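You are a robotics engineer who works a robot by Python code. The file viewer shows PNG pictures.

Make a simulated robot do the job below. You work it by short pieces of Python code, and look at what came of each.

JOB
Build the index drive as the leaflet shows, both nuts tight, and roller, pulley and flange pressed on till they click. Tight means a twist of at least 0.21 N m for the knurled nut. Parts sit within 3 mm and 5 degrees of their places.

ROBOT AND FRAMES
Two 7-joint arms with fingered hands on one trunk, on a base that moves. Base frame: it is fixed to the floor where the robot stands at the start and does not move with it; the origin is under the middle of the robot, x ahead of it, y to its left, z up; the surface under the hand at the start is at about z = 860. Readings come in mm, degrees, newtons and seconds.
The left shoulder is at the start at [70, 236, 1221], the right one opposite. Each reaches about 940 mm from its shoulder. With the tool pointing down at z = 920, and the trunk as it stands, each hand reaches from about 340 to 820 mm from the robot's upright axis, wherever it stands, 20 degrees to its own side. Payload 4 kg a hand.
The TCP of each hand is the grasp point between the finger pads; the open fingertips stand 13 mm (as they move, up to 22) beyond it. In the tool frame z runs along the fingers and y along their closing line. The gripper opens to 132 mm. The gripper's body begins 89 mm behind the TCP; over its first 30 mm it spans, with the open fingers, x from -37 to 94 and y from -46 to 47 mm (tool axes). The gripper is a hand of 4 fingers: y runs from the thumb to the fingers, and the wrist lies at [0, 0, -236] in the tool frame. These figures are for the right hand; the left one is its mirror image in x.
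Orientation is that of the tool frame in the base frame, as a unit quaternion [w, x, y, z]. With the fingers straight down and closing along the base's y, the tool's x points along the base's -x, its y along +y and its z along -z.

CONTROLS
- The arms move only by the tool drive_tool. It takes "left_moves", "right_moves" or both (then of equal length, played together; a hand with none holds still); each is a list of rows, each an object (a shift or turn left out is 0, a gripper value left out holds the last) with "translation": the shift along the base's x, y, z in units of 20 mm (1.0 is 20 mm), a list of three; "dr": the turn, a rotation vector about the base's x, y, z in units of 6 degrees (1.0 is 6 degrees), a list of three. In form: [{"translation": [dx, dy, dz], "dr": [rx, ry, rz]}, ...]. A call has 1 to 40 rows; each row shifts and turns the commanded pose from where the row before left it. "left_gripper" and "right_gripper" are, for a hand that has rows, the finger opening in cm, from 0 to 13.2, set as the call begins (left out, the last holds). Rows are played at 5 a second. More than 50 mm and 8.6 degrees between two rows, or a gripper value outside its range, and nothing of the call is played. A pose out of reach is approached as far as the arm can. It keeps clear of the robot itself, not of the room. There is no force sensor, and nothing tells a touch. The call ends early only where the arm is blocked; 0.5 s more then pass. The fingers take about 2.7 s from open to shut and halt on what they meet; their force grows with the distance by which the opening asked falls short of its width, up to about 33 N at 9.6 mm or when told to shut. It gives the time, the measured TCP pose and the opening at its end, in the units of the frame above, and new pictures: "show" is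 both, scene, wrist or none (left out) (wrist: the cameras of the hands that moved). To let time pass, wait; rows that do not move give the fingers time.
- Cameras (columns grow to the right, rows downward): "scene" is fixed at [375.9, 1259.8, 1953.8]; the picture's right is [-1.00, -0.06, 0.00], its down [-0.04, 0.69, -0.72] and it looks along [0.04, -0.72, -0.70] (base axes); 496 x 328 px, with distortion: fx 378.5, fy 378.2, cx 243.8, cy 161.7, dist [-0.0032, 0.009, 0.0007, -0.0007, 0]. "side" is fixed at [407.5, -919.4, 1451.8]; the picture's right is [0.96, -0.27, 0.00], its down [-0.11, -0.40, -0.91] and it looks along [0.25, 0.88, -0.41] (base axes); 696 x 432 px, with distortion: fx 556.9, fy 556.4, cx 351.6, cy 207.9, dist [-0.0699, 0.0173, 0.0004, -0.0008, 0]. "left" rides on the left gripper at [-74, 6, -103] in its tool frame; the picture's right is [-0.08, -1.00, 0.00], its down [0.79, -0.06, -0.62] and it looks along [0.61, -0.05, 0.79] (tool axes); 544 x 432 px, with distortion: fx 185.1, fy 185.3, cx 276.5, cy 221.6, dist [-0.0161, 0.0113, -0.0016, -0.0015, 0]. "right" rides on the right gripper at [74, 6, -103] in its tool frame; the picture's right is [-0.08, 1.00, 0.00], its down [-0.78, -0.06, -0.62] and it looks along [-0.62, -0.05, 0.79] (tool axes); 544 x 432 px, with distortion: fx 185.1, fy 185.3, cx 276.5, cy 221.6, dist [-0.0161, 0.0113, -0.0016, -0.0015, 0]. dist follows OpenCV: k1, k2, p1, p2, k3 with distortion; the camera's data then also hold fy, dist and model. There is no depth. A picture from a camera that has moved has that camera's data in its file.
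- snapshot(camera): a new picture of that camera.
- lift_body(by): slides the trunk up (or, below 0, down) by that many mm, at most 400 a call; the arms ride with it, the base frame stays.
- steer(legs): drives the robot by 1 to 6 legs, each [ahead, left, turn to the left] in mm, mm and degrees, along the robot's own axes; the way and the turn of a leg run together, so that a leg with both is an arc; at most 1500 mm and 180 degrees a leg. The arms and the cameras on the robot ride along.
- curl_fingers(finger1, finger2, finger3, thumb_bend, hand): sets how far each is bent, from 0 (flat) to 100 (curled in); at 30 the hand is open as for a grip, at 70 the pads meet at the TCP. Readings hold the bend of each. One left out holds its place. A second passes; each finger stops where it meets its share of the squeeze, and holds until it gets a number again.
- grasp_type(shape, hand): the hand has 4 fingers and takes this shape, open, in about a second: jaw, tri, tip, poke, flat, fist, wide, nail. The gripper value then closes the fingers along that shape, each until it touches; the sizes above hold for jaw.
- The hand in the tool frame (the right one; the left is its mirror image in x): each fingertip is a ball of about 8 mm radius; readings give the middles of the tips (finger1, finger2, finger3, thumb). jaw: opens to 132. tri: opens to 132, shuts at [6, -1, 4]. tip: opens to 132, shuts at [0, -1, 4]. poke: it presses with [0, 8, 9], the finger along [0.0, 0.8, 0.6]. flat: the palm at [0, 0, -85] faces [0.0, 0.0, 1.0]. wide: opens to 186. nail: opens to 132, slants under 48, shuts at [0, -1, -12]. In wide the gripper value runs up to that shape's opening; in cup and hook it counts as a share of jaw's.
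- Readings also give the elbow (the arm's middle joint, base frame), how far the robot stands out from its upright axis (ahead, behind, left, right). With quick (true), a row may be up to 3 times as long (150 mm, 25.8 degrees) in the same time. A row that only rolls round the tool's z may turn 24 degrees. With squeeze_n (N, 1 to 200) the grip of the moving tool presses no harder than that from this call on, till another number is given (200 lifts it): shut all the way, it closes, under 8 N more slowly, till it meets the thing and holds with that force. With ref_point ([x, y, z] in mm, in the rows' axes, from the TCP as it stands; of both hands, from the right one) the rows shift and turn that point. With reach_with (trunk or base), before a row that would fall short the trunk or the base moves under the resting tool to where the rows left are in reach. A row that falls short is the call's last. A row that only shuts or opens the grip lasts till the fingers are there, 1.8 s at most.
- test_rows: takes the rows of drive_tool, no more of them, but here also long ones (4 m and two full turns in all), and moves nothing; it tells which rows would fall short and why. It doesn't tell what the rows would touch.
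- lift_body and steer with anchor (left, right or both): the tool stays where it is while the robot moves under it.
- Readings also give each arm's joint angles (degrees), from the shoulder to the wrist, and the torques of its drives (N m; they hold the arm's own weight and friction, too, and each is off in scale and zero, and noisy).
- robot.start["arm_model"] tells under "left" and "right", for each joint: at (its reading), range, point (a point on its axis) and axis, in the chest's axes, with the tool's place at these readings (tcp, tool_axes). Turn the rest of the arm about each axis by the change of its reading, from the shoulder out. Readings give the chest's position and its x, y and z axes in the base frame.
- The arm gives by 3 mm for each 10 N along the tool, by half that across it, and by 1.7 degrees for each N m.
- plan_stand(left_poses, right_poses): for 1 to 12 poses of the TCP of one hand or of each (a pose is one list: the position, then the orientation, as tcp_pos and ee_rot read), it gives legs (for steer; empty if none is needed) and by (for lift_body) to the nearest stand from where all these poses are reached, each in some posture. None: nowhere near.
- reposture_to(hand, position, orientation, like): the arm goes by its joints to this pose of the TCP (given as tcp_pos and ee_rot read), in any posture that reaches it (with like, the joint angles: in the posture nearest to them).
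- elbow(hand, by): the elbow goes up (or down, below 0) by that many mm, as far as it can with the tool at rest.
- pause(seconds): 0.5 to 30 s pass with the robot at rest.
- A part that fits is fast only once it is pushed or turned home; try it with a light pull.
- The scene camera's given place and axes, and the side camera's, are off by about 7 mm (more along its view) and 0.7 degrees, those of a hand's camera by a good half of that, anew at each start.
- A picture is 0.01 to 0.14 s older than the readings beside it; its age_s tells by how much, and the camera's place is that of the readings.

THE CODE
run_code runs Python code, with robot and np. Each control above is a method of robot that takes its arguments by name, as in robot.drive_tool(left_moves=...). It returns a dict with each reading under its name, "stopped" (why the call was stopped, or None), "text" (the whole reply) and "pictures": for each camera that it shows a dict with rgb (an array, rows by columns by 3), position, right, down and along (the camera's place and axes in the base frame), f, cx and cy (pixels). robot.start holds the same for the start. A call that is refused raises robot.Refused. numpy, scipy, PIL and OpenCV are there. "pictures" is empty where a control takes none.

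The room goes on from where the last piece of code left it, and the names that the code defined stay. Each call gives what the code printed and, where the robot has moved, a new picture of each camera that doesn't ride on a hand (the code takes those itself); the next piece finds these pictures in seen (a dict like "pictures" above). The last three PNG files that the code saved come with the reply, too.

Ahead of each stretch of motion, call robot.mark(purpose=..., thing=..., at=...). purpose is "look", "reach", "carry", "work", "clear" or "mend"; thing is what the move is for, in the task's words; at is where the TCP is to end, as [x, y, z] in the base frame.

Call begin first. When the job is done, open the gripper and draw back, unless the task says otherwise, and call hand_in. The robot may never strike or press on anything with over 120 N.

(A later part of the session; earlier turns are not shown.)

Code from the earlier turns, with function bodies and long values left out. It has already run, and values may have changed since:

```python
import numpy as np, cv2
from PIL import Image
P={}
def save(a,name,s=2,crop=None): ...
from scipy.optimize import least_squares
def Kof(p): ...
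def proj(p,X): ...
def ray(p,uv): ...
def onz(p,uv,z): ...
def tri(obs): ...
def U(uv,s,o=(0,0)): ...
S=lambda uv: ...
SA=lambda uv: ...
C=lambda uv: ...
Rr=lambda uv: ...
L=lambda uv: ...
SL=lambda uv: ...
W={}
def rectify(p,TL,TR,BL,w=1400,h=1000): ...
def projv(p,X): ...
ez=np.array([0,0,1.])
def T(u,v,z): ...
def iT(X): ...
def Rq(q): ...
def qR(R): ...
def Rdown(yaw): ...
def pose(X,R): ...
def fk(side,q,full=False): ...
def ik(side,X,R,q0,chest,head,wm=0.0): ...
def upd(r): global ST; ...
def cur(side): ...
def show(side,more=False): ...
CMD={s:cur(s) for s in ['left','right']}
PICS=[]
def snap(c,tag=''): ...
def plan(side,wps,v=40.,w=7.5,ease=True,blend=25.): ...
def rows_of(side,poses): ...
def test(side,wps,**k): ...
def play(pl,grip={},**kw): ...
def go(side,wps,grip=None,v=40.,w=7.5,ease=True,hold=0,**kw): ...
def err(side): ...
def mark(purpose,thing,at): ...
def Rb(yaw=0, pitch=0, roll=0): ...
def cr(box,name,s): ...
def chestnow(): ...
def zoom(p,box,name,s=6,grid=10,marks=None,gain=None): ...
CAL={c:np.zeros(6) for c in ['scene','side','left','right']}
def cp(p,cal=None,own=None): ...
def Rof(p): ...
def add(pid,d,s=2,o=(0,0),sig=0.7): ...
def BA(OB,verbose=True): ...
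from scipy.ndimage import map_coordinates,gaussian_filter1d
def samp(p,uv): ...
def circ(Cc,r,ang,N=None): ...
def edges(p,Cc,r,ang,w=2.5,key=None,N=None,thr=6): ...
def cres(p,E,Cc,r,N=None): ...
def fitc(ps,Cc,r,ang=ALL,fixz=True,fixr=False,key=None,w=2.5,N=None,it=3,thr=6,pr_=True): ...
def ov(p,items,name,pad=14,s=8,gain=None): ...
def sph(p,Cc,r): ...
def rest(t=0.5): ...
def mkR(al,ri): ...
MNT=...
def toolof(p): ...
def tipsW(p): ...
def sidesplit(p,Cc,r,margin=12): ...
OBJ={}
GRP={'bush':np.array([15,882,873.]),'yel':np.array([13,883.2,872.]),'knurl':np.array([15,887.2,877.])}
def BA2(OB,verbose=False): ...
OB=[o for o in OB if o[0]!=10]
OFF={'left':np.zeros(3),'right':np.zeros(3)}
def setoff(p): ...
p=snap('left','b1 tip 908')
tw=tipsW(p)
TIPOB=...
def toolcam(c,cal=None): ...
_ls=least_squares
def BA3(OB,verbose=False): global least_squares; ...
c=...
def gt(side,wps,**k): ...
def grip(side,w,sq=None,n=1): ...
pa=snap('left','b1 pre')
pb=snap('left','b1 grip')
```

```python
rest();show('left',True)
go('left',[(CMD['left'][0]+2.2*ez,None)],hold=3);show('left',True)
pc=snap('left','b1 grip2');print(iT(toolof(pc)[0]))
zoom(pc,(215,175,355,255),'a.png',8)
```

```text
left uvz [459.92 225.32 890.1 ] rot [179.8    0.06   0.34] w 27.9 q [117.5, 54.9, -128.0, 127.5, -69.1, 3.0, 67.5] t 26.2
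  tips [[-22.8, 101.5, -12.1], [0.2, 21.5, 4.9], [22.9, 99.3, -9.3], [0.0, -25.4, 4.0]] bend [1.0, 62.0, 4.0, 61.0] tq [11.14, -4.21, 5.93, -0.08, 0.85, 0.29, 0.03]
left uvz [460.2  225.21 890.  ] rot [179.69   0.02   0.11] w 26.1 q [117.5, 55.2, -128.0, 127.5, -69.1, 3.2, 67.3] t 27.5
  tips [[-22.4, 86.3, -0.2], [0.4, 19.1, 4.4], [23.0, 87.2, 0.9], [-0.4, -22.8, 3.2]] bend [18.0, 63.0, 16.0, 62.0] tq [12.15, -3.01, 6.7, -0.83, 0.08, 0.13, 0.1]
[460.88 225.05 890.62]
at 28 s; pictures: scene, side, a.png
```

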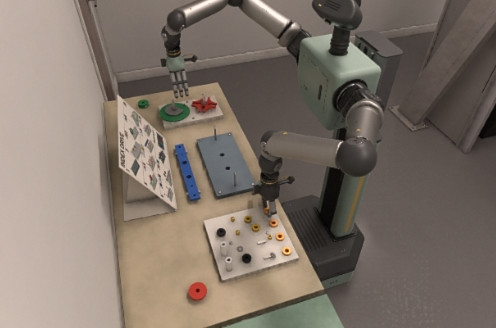

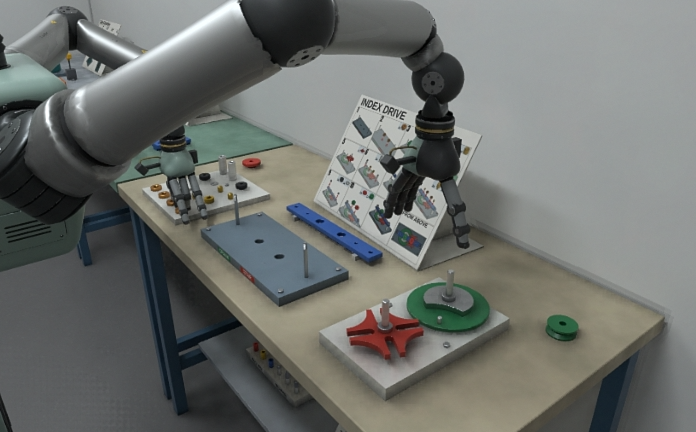

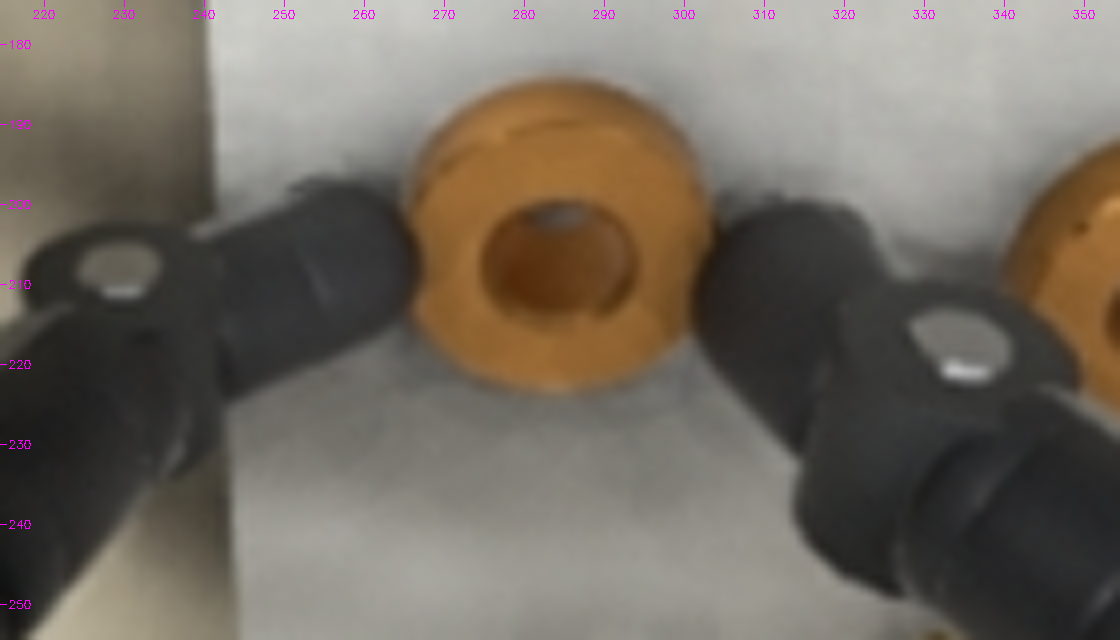

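```python
mark('carry','first bushing',T(534,-33,895))
go('left',[(CMD['left'][0]+32*ez,None)],v=8,hold=1);show('left',True)
pd=snap('left','b1 lifted');print(iT(toolof(pd)[0]))
zoom(pd,(130,130,400,280),'a.png',5)
```

```text
left uvz [456.82 225.89 920.7 ] rot [179.8   0.   -0. ] w 0.0 q [121.3, 56.3, -125.7, 129.1, -72.6, 7.4, 68.1] t 29.4
  tips [[-22.6, 103.2, -12.0], [-0.4, 6.4, 5.1], [23.4, 102.4, -12.0], [0.0, -11.6, 3.9]] bend [0.0, 71.0, 1.0, 69.0] tq [13.06, -4.87, 7.65, -1.5, 0.04, 0.01, 0.08]
[457.7  225.2  922.08]
at 29 s; pictures: scene, side, a.png
```

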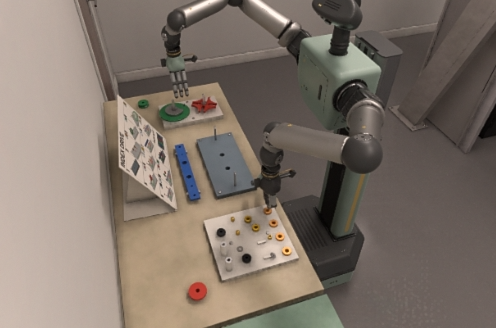

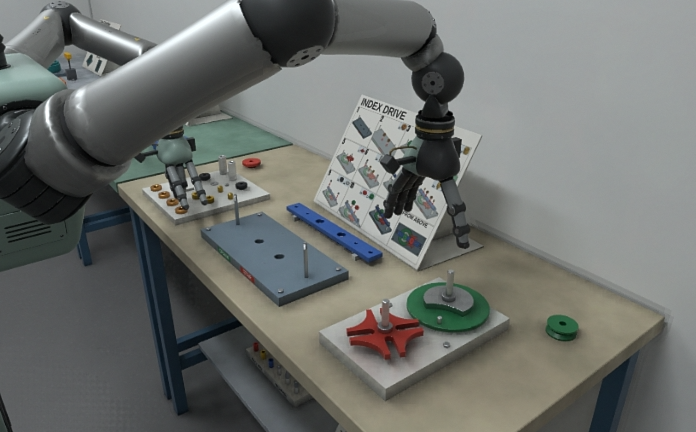

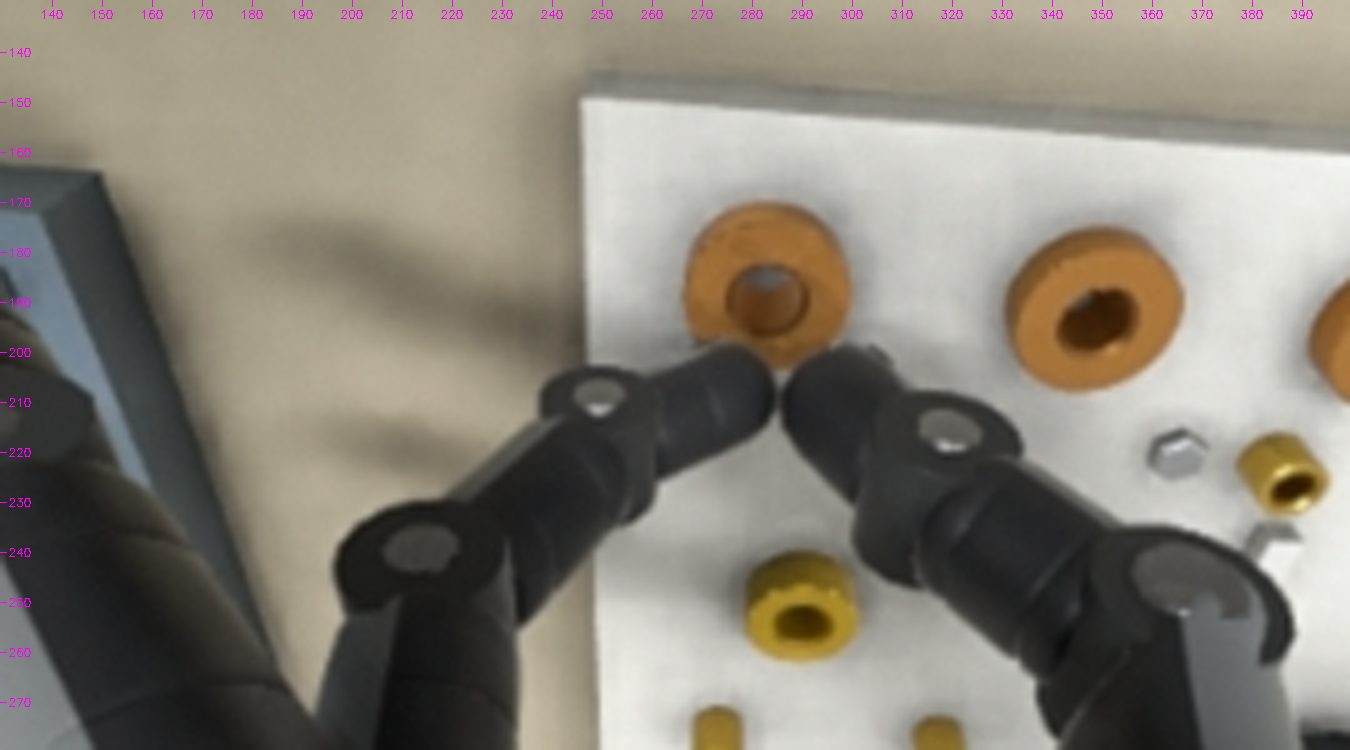

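```python
a=zoom(PICS[10],(70,155,150,240),None,8,gain=(0,200));b=zoom(PICS[10],(180,195,380,280),None,8,gain=(0,160))
Image.fromarray(a).save('a.png');Image.fromarray(b).save('b.png')
zoom(pd,(225,180,345,250),'c.png',12,gain=(0,160))
```

```text
at 29 s; pictures: a.png, b.png, c.png
```

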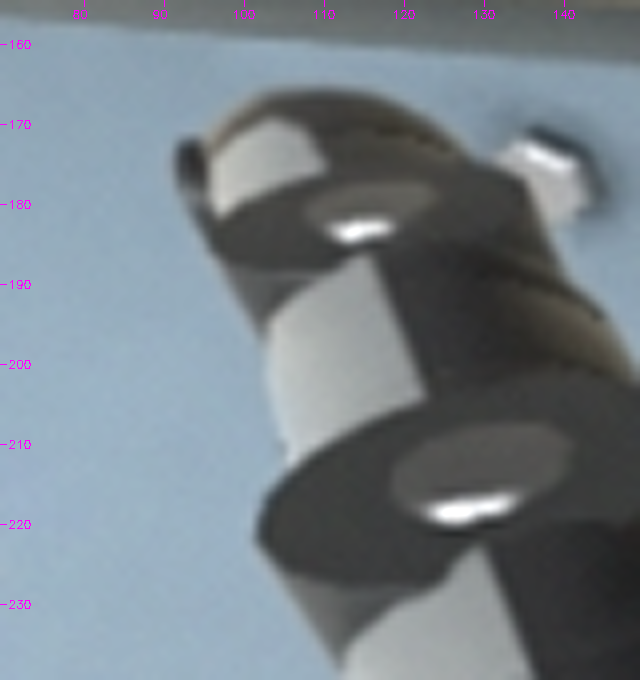

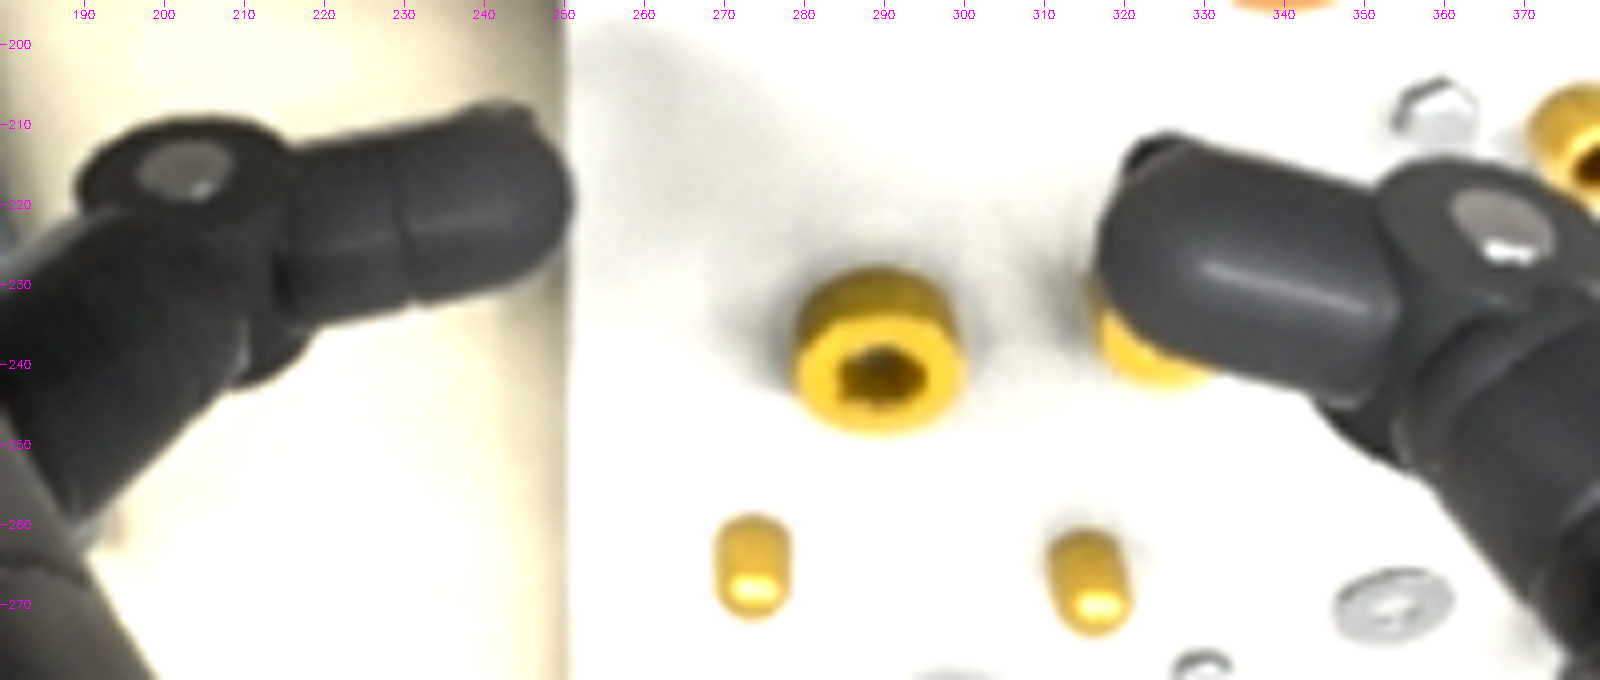

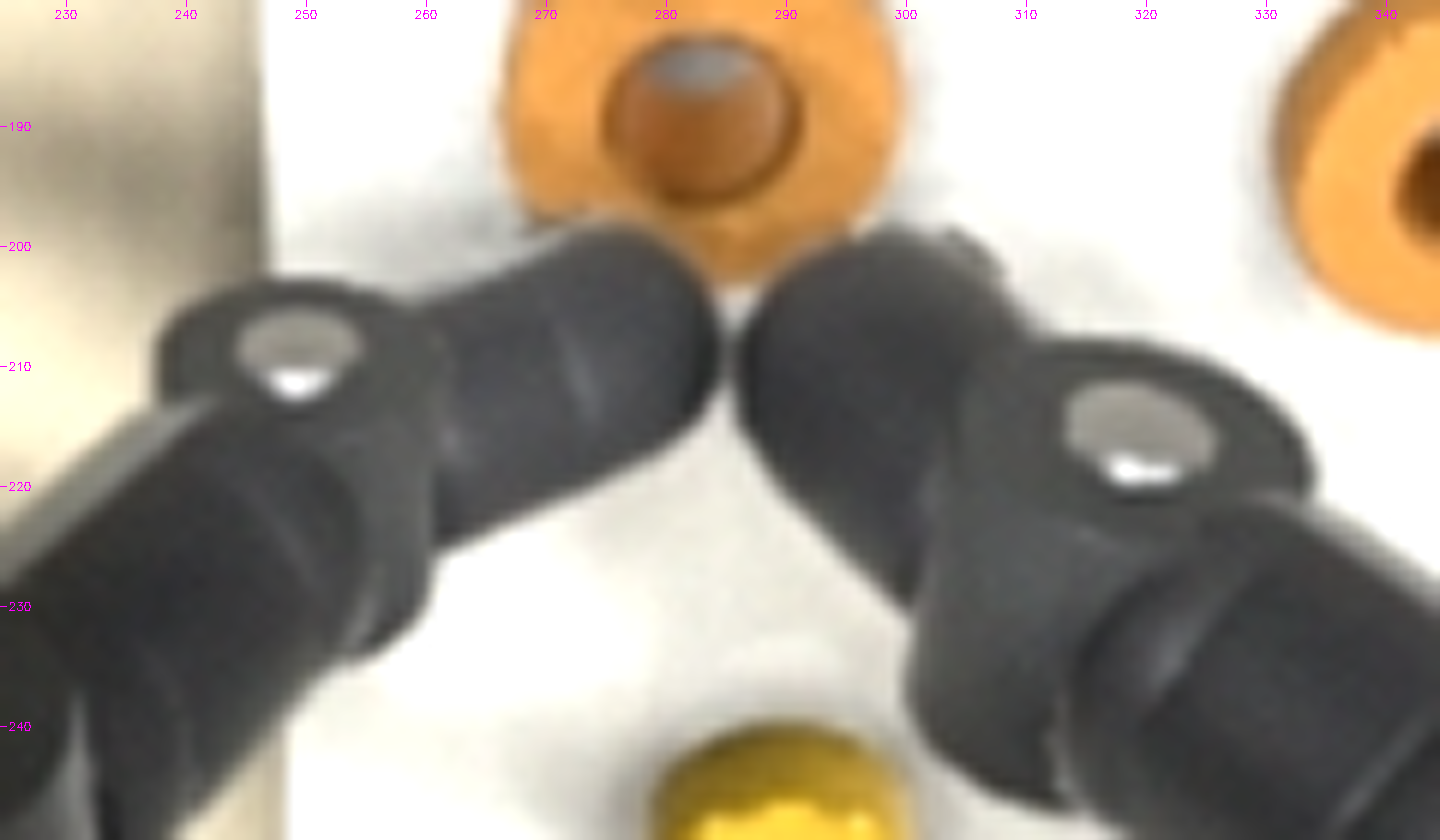

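```python
def line_edges(q,A,B_,n=25,w=3,thr=8):
    X=A+(B_-A)*np.linspace(0,1,n)[:,None];uv=projv(q,X);t=projv(q,X+(B_-A)*1e-3)-uv;t/=np.linalg.norm(t,axis=1)[:,None]+1e-12;nn=np.c_[t[:,1],-t[:,0]]
    s=np.arange(-w,w+.01,.1);pr=samp(q,uv[:,None]+s[None,:,None]*nn[:,None])
    g=np.linalg.norm(gaussian_filter1d(pr,4,axis=1,order=1,mode='nearest')*10,axis=2);k=g.argmax(1)
    ok=(k>1)&(k<len(s)-2)&(g.max(1)>thr)&(uv[:,0]>3)&(uv[:,1]>3)&(uv[:,0]<540)&(uv[:,1]<428)
    return (uv+s[k][:,None]*nn)[ok]
def pnp(p,circs,sig=(.8,.06),w=3):
    """circs: (centre, r, angles, key). fits the picture's own pose error"""
    p['own']=p.get('own',np.zeros(6))
    for it in range(3):
        q=cp(p);Es=[edges(q,c,r,a,w if it==0 else 1.6,k) for c,r,a,k in circs]
        def f(x):
            q=cp(p,None,x);return np.concatenate([cres(q,E,c[0],c[1])/.5 for E,c in zip(Es,circs) if len(E)>1]+[x/np.array([sig[0]]*3+[sig[1]]*3)])
        s=_ls(f,p['own'],loss='cauchy');p['own']=s.x
    return s
def silh(p,n,g=None,key=None):
    o=OBJ.get(n,{});g=GRP[o['g']] if g is None else g;key=key or o['key'];c=np.r_[W[n][:2],g[1]];fa,na=sidesplit(p,c,g[0])
    return [(c,g[0],fa,key)]+([(np.r_[W[n][:2],g[2]],g[0],na,key)] if len(na)>2 else [])
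for i in range(10,len(PICS)):
    q=PICS[i];a=iT(toolof({**q,'own':np.zeros(6)})[0])
    s=pnp(q,sum([silh(q,n) for n in ['bush1','bush2','bush3','bush4','yel1']],[]),sig=(2,.06))
    X,R=toolof(q);print(i,q['tag'],'read',a,'tcp',iT(q['tcp']),'pnp',iT(X),'rot',iT(np.degrees((R*Rb(180).inv()).as_rotvec())),round(np.median(np.abs(s.fun))*.5,2))
zoom(pc,(150,100,544,330),'a.png',3)
```

```text
10 above b1 rest read [458.31 223.66 940.23] tcp [458.21 223.95 939.5 ] pnp [458.36 224.35 941.  ] rot [-0.09  0.04 -0.24] 0.1
11 b1 877 read [458.74 223.76 876.41] tcp [458.48 224.92 877.5 ] pnp [458.56 223.77 877.16] rot [ 0.01 -0.04 -0.19] 0.1
12 b1 low read [458.87 223.2  877.34] tcp [459.19 224.53 877.6 ] pnp [458.72 224.07 876.44] rot [ 0.14 -0.11 -0.14] 0.1
13 b1 low rest read [459.87 224.29 876.58] tcp [459.34 224.37 877.2 ] pnp [458.88 223.93 876.02] rot [ 0.36 -0.09 -0.11] 0.1
14 b1 tip 908 read [459.36 224.81 909.65] tcp [459.57 225.24 909.3 ] pnp [459.25 224.49 908.93] rot [-0.03 -0.01 -0.18] 0.1
15 b1 pre read [461.25 224.13 889.79] tcp [458.91 224.64 889.4 ] pnp [459.57 223.71 889.19] rot [-0.01 -0.25 -0.16] 0.19
16 b1 grip read [459.44 224.14 890.98] tcp [458.72 225.26 889.4 ] pnp [459.31 224.29 889.25] rot [ 0.13 -0.22 -0.17] 0.1
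17 b1 grip2 read [460.88 225.05 890.62] tcp [460.2  225.21 890.  ] pnp [459.46 224.09 889.82] rot [ 0.03 -0.05 -0.14] 0.19
18 b1 lifted read [457.7  225.2  922.08] tcp [456.82 225.89 920.7 ] pnp [457.36 224.27 921.52] rot [-0.12  0.03 -0.18] 0.1
at 29 s; pictures: a.png
```

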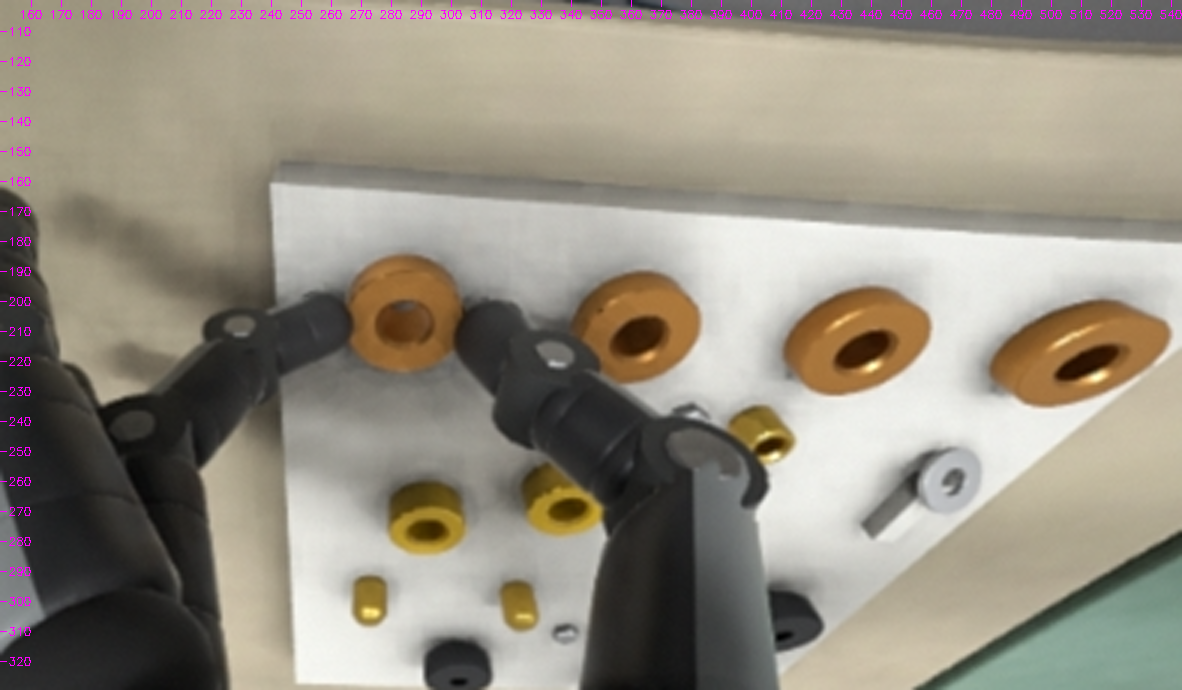

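```python
mark('mend','first bushing',T(458.9,225,876))
upd(robot.grasp_type(shape='nail',hand='left'))
setoff(pd)
gt('left',[(T(458.0,225,905),Rb(90))],grip=40,hold=2)
show('left',True);p=snap('left','b1 yaw90')
def loc(p,names,sig=(1.0,.06)):
    s=pnp(p,sum([silh(p,n) for n in names],[]),sig=sig);print('pnp own',p['own'],'med',round(np.median(np.abs(s.fun))*.5,2));setoff(p)
print('read',iT(toolof(p)[0]));loc(p,['bush1','bush2','yel1','yel2'])
tw=tipsW(p);ov(p,[sph(p,tw[1],7.5),sph(p,tw[3],9.2),(W['bush1'],14.8),(W['bush2'],14.8),(W['yel1'],12.2),(W['yel2'],12.2)],'a.png',pad=30)
```

```text
true [457.36 224.27 921.52] off [-1.29 -1.29 -0.14] rot [-0.12  0.03 -0.18]
left uvz [458.96 224.51 904.6 ] rot [90.2   0.03 -0.25] w 39.4 q [122.8, 54.3, -131.7, 128.4, -67.5, 6.0, -21.7] t 33.8
  tips [[-22.6, 103.2, -12.0], [0.4, 27.8, -10.6], [23.2, 100.7, -10.4], [0.0, -29.7, -12.1]] bend [1.0, 62.0, 2.0, 45.0] tq [13.73, -3.84, 7.7, -0.81, -0.16, 0.0, 0.11]
read [459.54 225.38 905.56]
pnp own [-0.85  1.21 -1.54 -0.75 -0.02 -0.23] med 0.4
true [459.23 225.47 905.  ] off [-0.05 -0.82 -0.14] rot [-0.88  0.19  0.32]
at 34 s; pictures: scene, side, a.png
```

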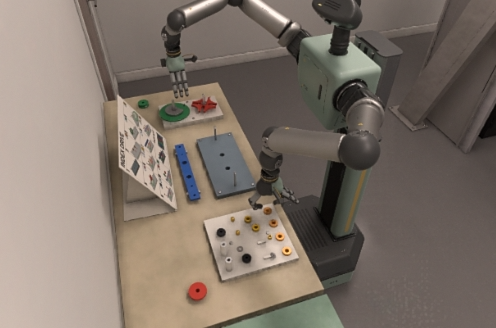

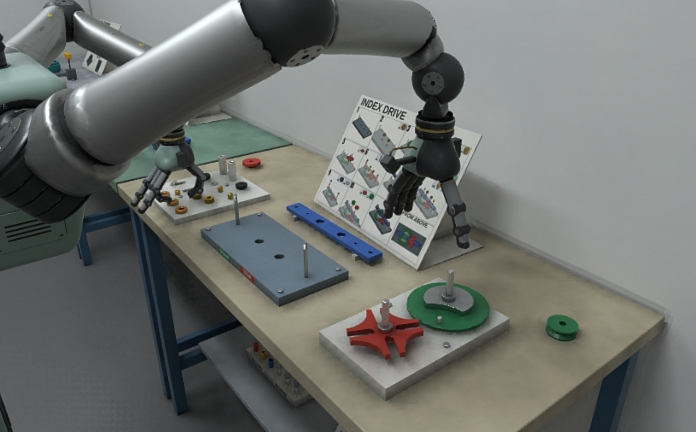

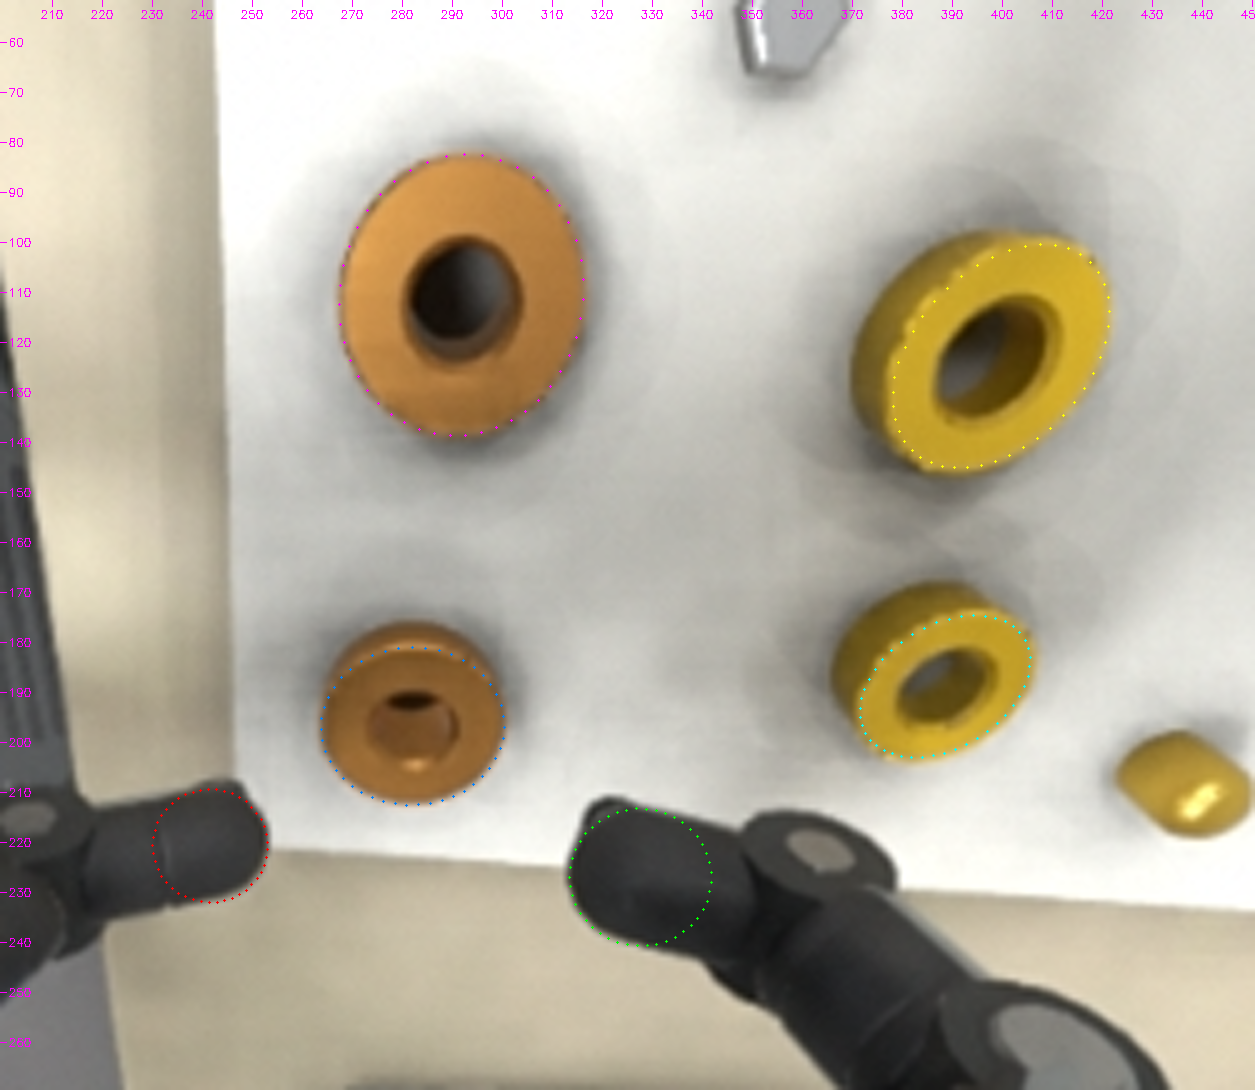

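```python
pold=p;p=snap('left','b1 yaw90 rest');print(np.abs(p['rgb'].astype(int)-pold['rgb']).mean(),iT(toolof(p)[0]))
for n in ['bush1','bush2','yel1','yel2']: OBJ[n]['pics'].append(p['id'])
for n in ['bush2','bush3','bush4','yel1']: OBJ[n]['pics'].append(18)
BA3(OB);BA3(OB)
for n in OBJ: print(n,iT(W[n]))
for n in ['bush1','bush2','yel1','yel2']:
    for c in silh(p,n):
        q=cp(p);E=edges(q,c[0],c[1],c[2],2,c[3]);print(n,cres(q,E,c[0],c[1]).round(1))
zoom(p,(0,0,544,432),'a.png',2,grid=20)
```

```text
6.20450651325345 [459.54 225.38 905.56]
scene [-0.24 -1.45  2.82  0.61 -0.01  0.05] [5.37 5.29 4.6  0.21 0.21 0.23]
side [ 2.54  3.36 -1.71 -0.25  0.23 -0.01] [3.73 4.4  4.19 0.2  0.16 0.18]
left [-4.23  0.22 -5.56 -0.23 -0.15 -0.17] [0.38 0.52 0.82 0.1  0.1  0.1 ]
right [ 3.29  0.34 -2.46 -0.05  0.25  0.14] [1.07 1.34 1.35 0.16 0.13 0.13]
bush [ 14.78 883.36 875.46]
yel [ 12.46 887.05 876.35]
knurl [ 14.89 889.94 879.5 ]
0 [ 0. -0.  0.  0. -0.  0.]
1 [ 0. -0. -0. -0.  0. -0.]
2 [ 0.15 -0.19 -0.2   0.03 -0.    0.02]
3 [-0.02  0.3   0.05 -0.01  0.05 -0.01]
4 [ 0.02 -0.03  0.09  0.01 -0.01  0.04]
5 [ 0.38 -0.08  0.55  0.06  0.03  0.07]
7 [ 0.06 -0.16 -0.09  0.   -0.02 -0.02]
8 [-0.36 -0.13 -0.25 -0.01  0.01 -0.01]
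10 [-0.08  0.84  0.93 -0.01  0.04 -0.  ]
11 [ 0.09  0.34  0.66 -0.03  0.01  0.  ]
14 [ 0.01  0.18 -0.42  0.01 -0.03  0.04]
18 [ 0.03 -0.53 -0.4   0.02 -0.   -0.05]
20 [-0.31 -0.21 -0.24 -0.07 -0.02 -0.12]
scene [-0.22 -1.56  2.98  0.61 -0.01  0.05] [5.37 5.3  4.6  0.21 0.21 0.23]
side [ 2.54  3.45 -1.67 -0.24  0.23 -0.  ] [3.73 4.41 4.19 0.2  0.16 0.18]
left [-4.25  0.24 -5.59 -0.23 -0.15 -0.16] [0.38 0.51 0.82 0.1  0.1  0.1 ]
right [ 3.28  0.3  -2.46 -0.06  0.25  0.15] [1.07 1.34 1.35 0.16 0.13 0.13]
bush [ 14.78 883.43 875.52]
yel [ 12.44 887.12 876.35]
knurl [ 14.9  890.01 879.56]
0 [ 0. -0.  0.  0. -0.  0.]
1 [ 0. -0. -0. -0.  0. -0.]
2 [ 0.15 -0.18 -0.19  0.03 -0.    0.02]
3 [-0.02  0.3   0.05 -0.01  0.05 -0.01]
4 [ 0.02 -0.03  0.09  0.01 -0.02  0.04]
5 [ 0.37 -0.08  0.55  0.05  0.03  0.07]
7 [ 0.06 -0.15 -0.1   0.   -0.02 -0.02]
8 [-0.35 -0.14 -0.24 -0.01  0.01 -0.01]
10 [-0.07  0.85  0.94 -0.01  0.04  0.  ]
11 [ 0.1   0.35  0.66 -0.03  0.01  0.  ]
14 [ 0.    0.18 -0.4   0.01 -0.03  0.04]
18 [ 0.02 -0.52 -0.38  0.02 -0.01 -0.05]
20 [-0.3  -0.22 -0.26 -0.07 -0.02 -0.13]
bush1 [458.84 225.24 883.65]
bush2 [458.82 285.27 883.63]
bush3 [458.58 345.33 883.68]
bush4 [458.41 405.47 883.6 ]
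yel1 [538.96 241.4  886.94]
yel2 [524.71 285.26 886.95]
knurl [593.3  392.78 889.91]
knurl2 [644.9  269.   889.89]
bush1 [ 0.1  0.1  0.1  0.2 -0.  -0.  -0.1 -0.1 -0.1 -0.1 -0.2 -0.2 -0.3 -0.2 -0.1 -0.  -0.1 -0.1  0.1 -0.2 -0.2 -0.2 -0.2 -0.2 -0.2 -0.2 -0.2 -0.1 -0.1 -0.1  0.2
  0.1  0.1]
bush1 [-0.3 -0.2 -0.1 -0.  -0.   0.1  0.3  0.2  0.3  0.4  0.4  0.5  0.5  0.3  0.4  0.3  0.3  0.2  0.3  0.1 -0.  -0.1 -0.4]
bush2 [0.2 0.4 0.1 0.1 0.1 0.2 0.2 0.2 0.2 0.2 0.3 0.1 0.2 0.1 0.2 0.5 0.5 0.4 0.3 0.2 0.3 0.6 0.4 0.5 0.2 0.4 0.3 0.4 0.3 0.6 0.2 0.3 0.5 0.5 0.5 0.4 0.4 0.4 0.4
 0.2 0.4 0.3 0.3 0.3 0.3 0.3]
bush2 [-0.2 -0.4 -0.2 -0.3 -0.1 -0.3 -0.2 -0.3 -0.3 -0.1 -0.1]
yel1 [ 0.4  0.3  0.3  0.4  0.6  0.3  0.2  0.2  0.1  0.1  0.1 -0.  -0.   0.1  0.1 -0.   0.1  0.1  0.1  0.1 -0.  -0.   0.1  0.2  0.3  0.3  0.3  0.4  0.5  0.3  0.3
  0.5]
yel1 [ 0.1  0.1 -0.1  0.2  0.2  0.1  0.2  0.3  0.2  0.2  0.1  0.2  0.3  0.2  0.5  0.3  0.3  0.3  0.1  0.1  0.3  0.   0.4  0.1]
yel2 [0.9 1.1 0.9 0.6 0.7 0.5 0.6 0.5 0.5 0.4 0.4 0.3 0.2 0.2 0.2 0.2 0.2 0.2 0.2 0.2 0.2 0.1 0.2 0.  0.1 0.2 0.3 0.3 0.4 0.3 0.6 0.7 0.6]
yel2 [0.2 0.3 0.4 0.5 0.5 0.4 0.5 0.5 0.4 0.4 0.6 0.5 0.4 0.6 0.7 0.4 0.6 0.4 0.6 0.7 0.6 0.5 0. ]
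at 34 s; pictures: a.png
```

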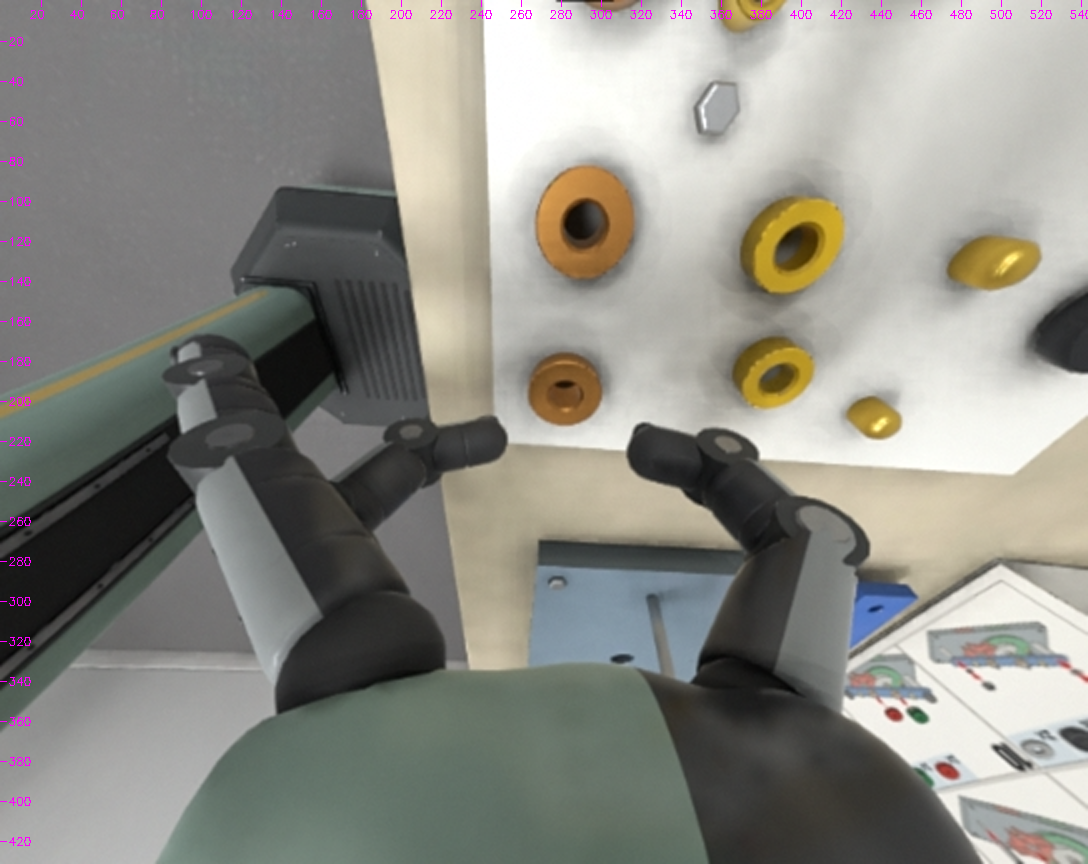

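```python
setoff(p)
gt('left',[(T(457.9,225.2,878.3),None)],v=10,hold=2)
pa=snap('left','b1 pre2');loc(pa,['bush2','yel1','yel2'])
grip('left',0,6,n=1);show('left',True);rest();show('left',True)
pb=snap('left','b1 nailgrip');loc(pb,['bush2','yel1','yel2'])
Image.fromarray(np.vstack([zoom(q,(215,180,355,255),None,8,gain=(0,200)) for q in (pa,pb)])).save('a.png')
```

```text
true [459.13 225.15 905.39] off [-0.15 -1.14  0.25] rot [-0.21  0.17  0.23]
pnp own [-0.66 -0.05  0.19 -0.21  0.03  0.21] med 0.29
true [458.05 225.66 878.48] off [-0.   -0.68  0.43] rot [-0.3  -0.02  0.12]
left uvz [457.74 226.6  878.9 ] rot [90.2   0.03 -0.25] w 22.2 q [116.7, 55.1, -129.3, 127.2, -67.6, 2.0, -22.7] t 36.8
  tips [[-22.5, 93.8, -5.6], [-0.8, 18.6, -10.6], [22.8, 88.9, -0.9], [0.5, -22.4, -11.4]] bend [10.0, 70.0, 14.0, 50.0] tq [13.21, -3.87, 7.27, -1.08, 0.1, -0.19, 0.07]
left uvz [457.74 226.6  878.8 ] rot [90.36  0.06 -0.09] w 22.2 q [116.7, 55.1, -129.3, 127.2, -67.6, 2.0, -22.7] t 37.3
  tips [[-23.1, 86.2, -1.4], [-0.8, 18.6, -10.6], [23.1, 86.4, -0.7], [0.2, -23.1, -13.2]] bend [18.0, 70.0, 15.0, 50.0] tq [13.14, -4.18, 7.38, -1.26, 0.01, -0.13, 0.06]
pnp own [-0.89 -0.68 -0.03 -0.03  0.23  0.32] med 0.29
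true [457.84 225.6  878.52] off [-0.22 -0.74  0.46] rot [-0.09 -0.22  0.17]
at 37 s; pictures: scene, side, a.png
```

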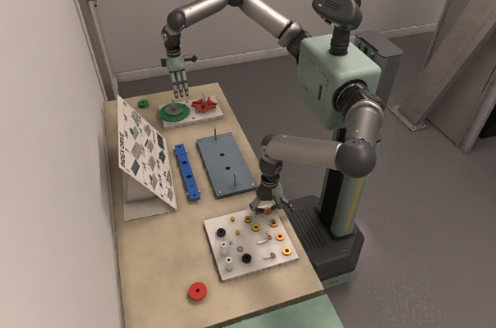

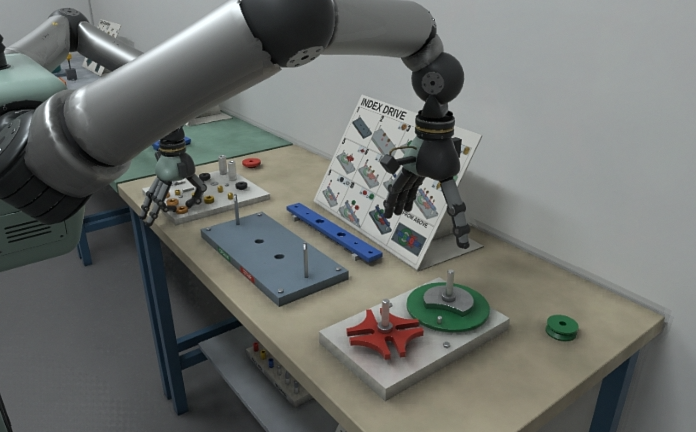

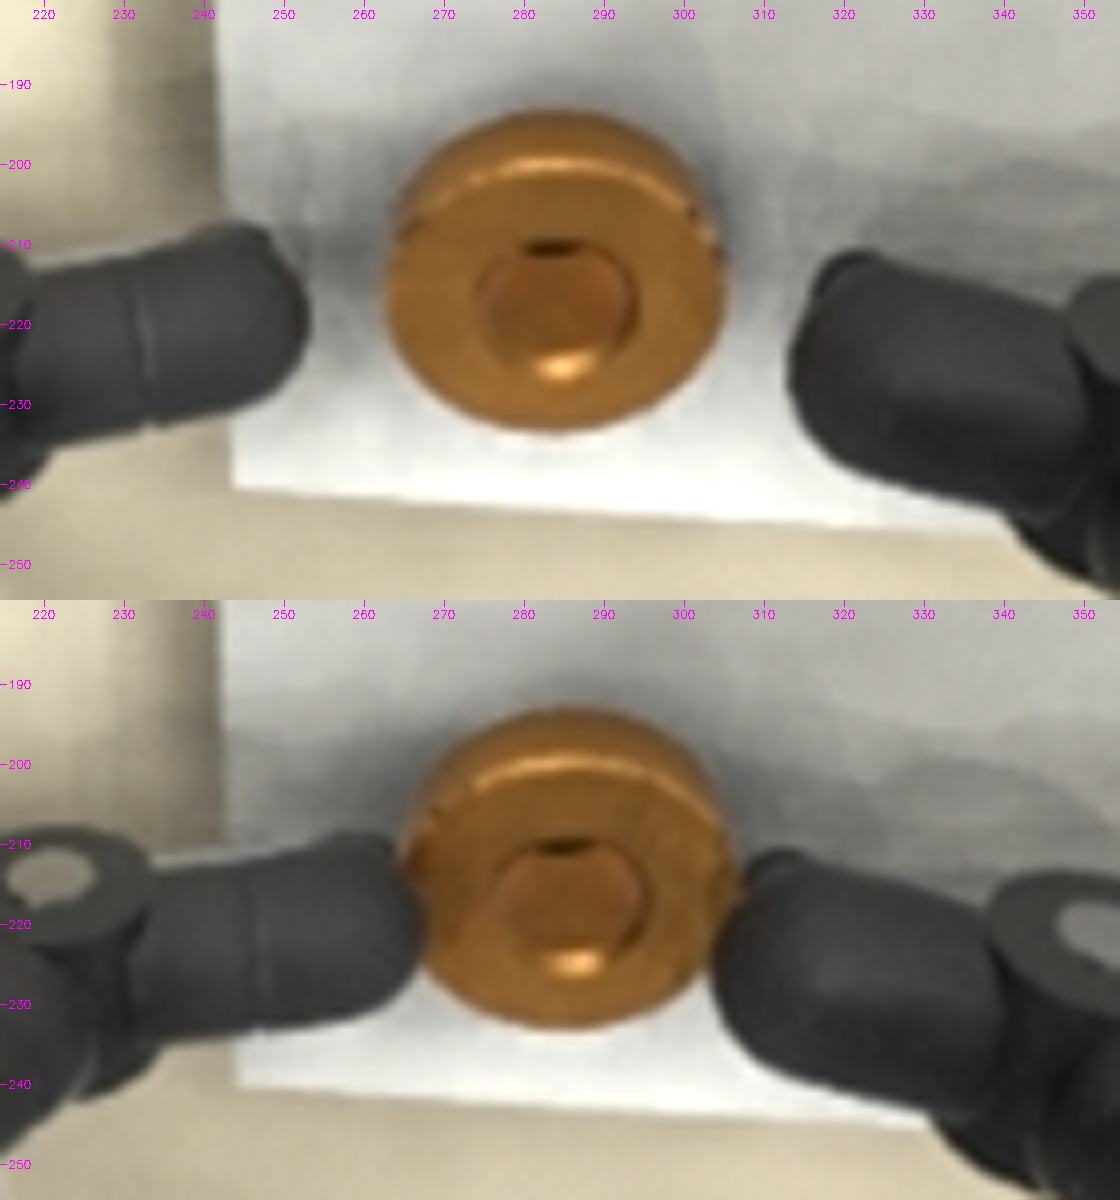

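```python
mark('carry','first bushing',T(534,-33,882))
X=CMD['left'][0]
go('left',[(X+T(1.2,0,5),None),(X+T(1.5,0,30),None)],v=8,hold=1);show('left',True)
pd=snap('left','b1 lifted2')
zoom(pd,(200,150,370,270),'a.png',8,gain=(0,220))
```

```text
left uvz [458.66 227.85 907.8 ] rot [90.2   0.13 -0.19] w 0.1 q [120.2, 56.0, -127.1, 128.3, -70.9, 5.9, -22.1] t 39.2
  tips [[-23.3, 102.4, -12.8], [0.0, 5.4, -10.5], [23.6, 101.8, -12.0], [0.1, -9.9, -12.2]] bend [2.0, 75.0, 1.0, 87.0] tq [13.61, -4.09, 7.79, -1.41, 0.0, -0.05, 0.06]
at 39 s; pictures: scene, side, a.png
```

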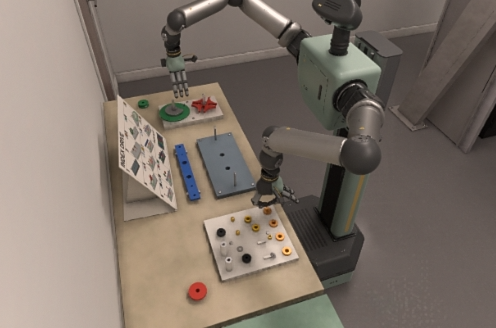

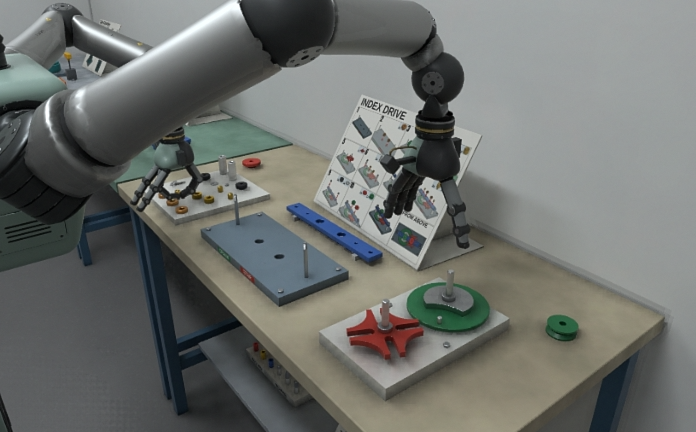

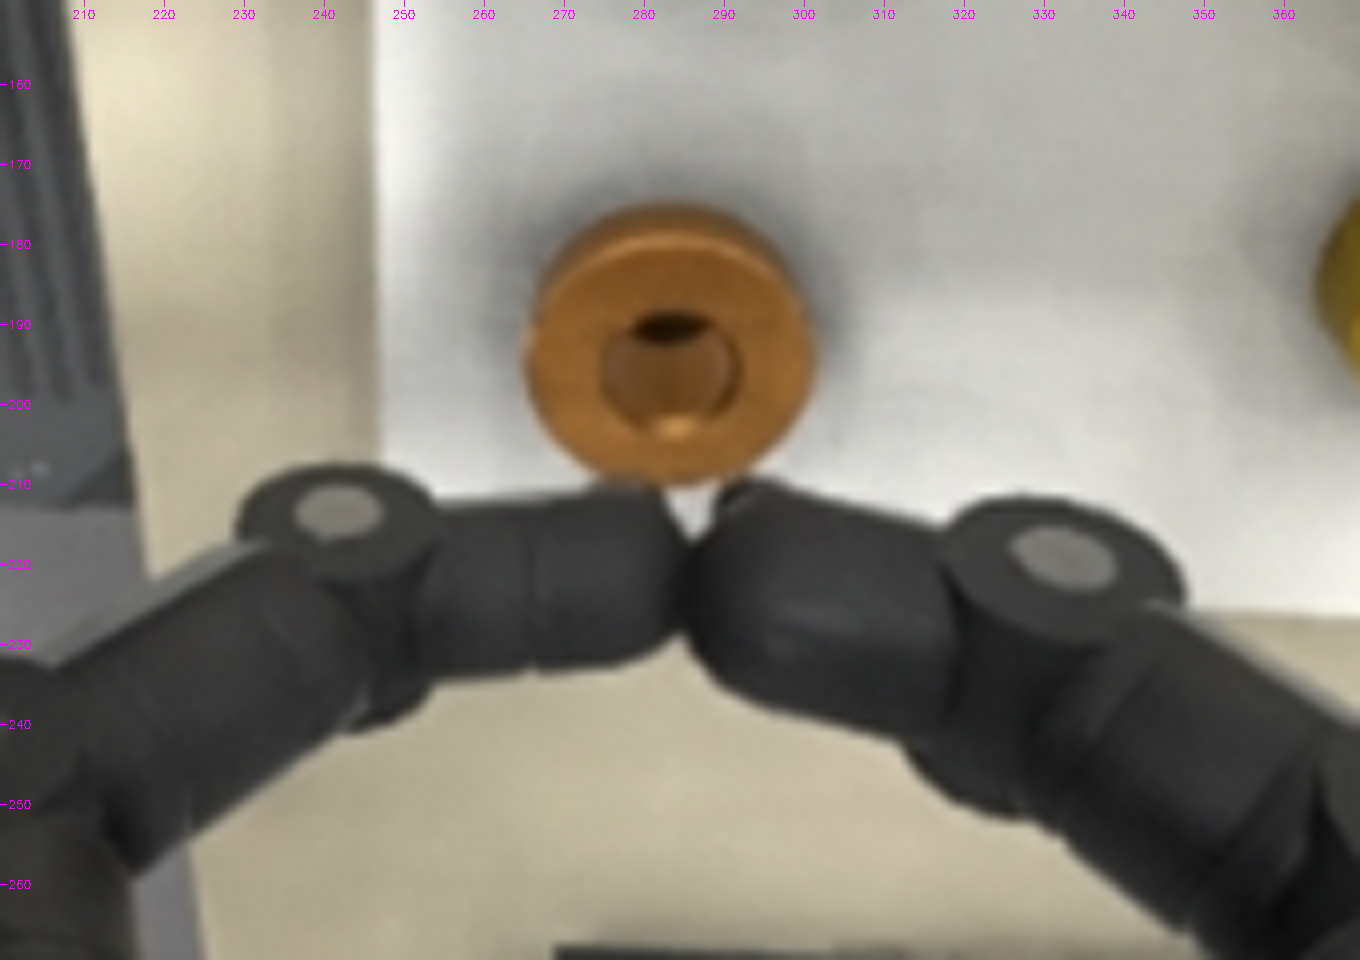

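```python
mark('mend','first bushing',T(458.9,225,876))
loc(pd,['bush2','yel1','yel2'])
def find(p,n,**k):
    cs=silh(p,n);q=cp(p);d=np.zeros(3)
    for it in range(3):
        Es=[edges(q,c+d,r,a,3 if it==0 else 1.6,key) for c,r,a,key in cs]
        s=_ls(lambda x:np.concatenate([cres(q,E,c[0]+np.r_[x,0],c[1]) for E,c in zip(Es,cs) if len(E)>1]),d[:2],loss='cauchy',f_scale=.3);d=np.r_[s.x,0]
    print(n,iT(W[n]+d),'med',np.median(np.abs(s.fun)).round(2));return W[n]+d
b=find(pd,'bush1')
grip('left',40)
gt('left',[(T(457.9,225.0,874.5),None)],v=8,hold=3)
pa=snap('left','b1 pre3');off0=OFF['left'].copy();loc(pa,['bush2','yel1','yel2']);show('left',True)
Image.fromarray(np.vstack([zoom(q,(215,180,355,255),None,8,gain=(0,200)) for q in (PICS[11],pa)])).save('a.png')
```

```text
pnp own [-0.21 -0.17 -0.5  -0.01  0.34  0.36] med 0.2
true [458.76 225.75 908.08] off [-0.79 -0.59  0.02] rot [-0.11 -0.29  0.24]
bush1 [459.77 225.9  883.65] med 0.11
pnp own [-0.25  0.61 -0.66 -0.02  0.03  0.09] med 0.3
true [458.73 224.83 874.7 ] off [ 0.04 -0.75  0.22] rot [-0.19 -0.06  0.15]
left uvz [458.16 224.94 876.1 ] rot [90.2   0.13 -0.19] w 39.0 q [115.2, 55.2, -128.3, 126.8, -67.8, 1.3, -22.9] t 42.5
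  tips [[-23.3, 102.4, -12.8], [0.3, 27.5, -10.9], [23.6, 101.8, -12.0], [-0.2, -31.1, -12.9]] bend [2.0, 62.0, 1.0, 43.0] tq [14.34, -2.82, 7.25, -0.32, -0.05, 0.05, 0.08]
at 43 s; pictures: scene, side, a.png
```

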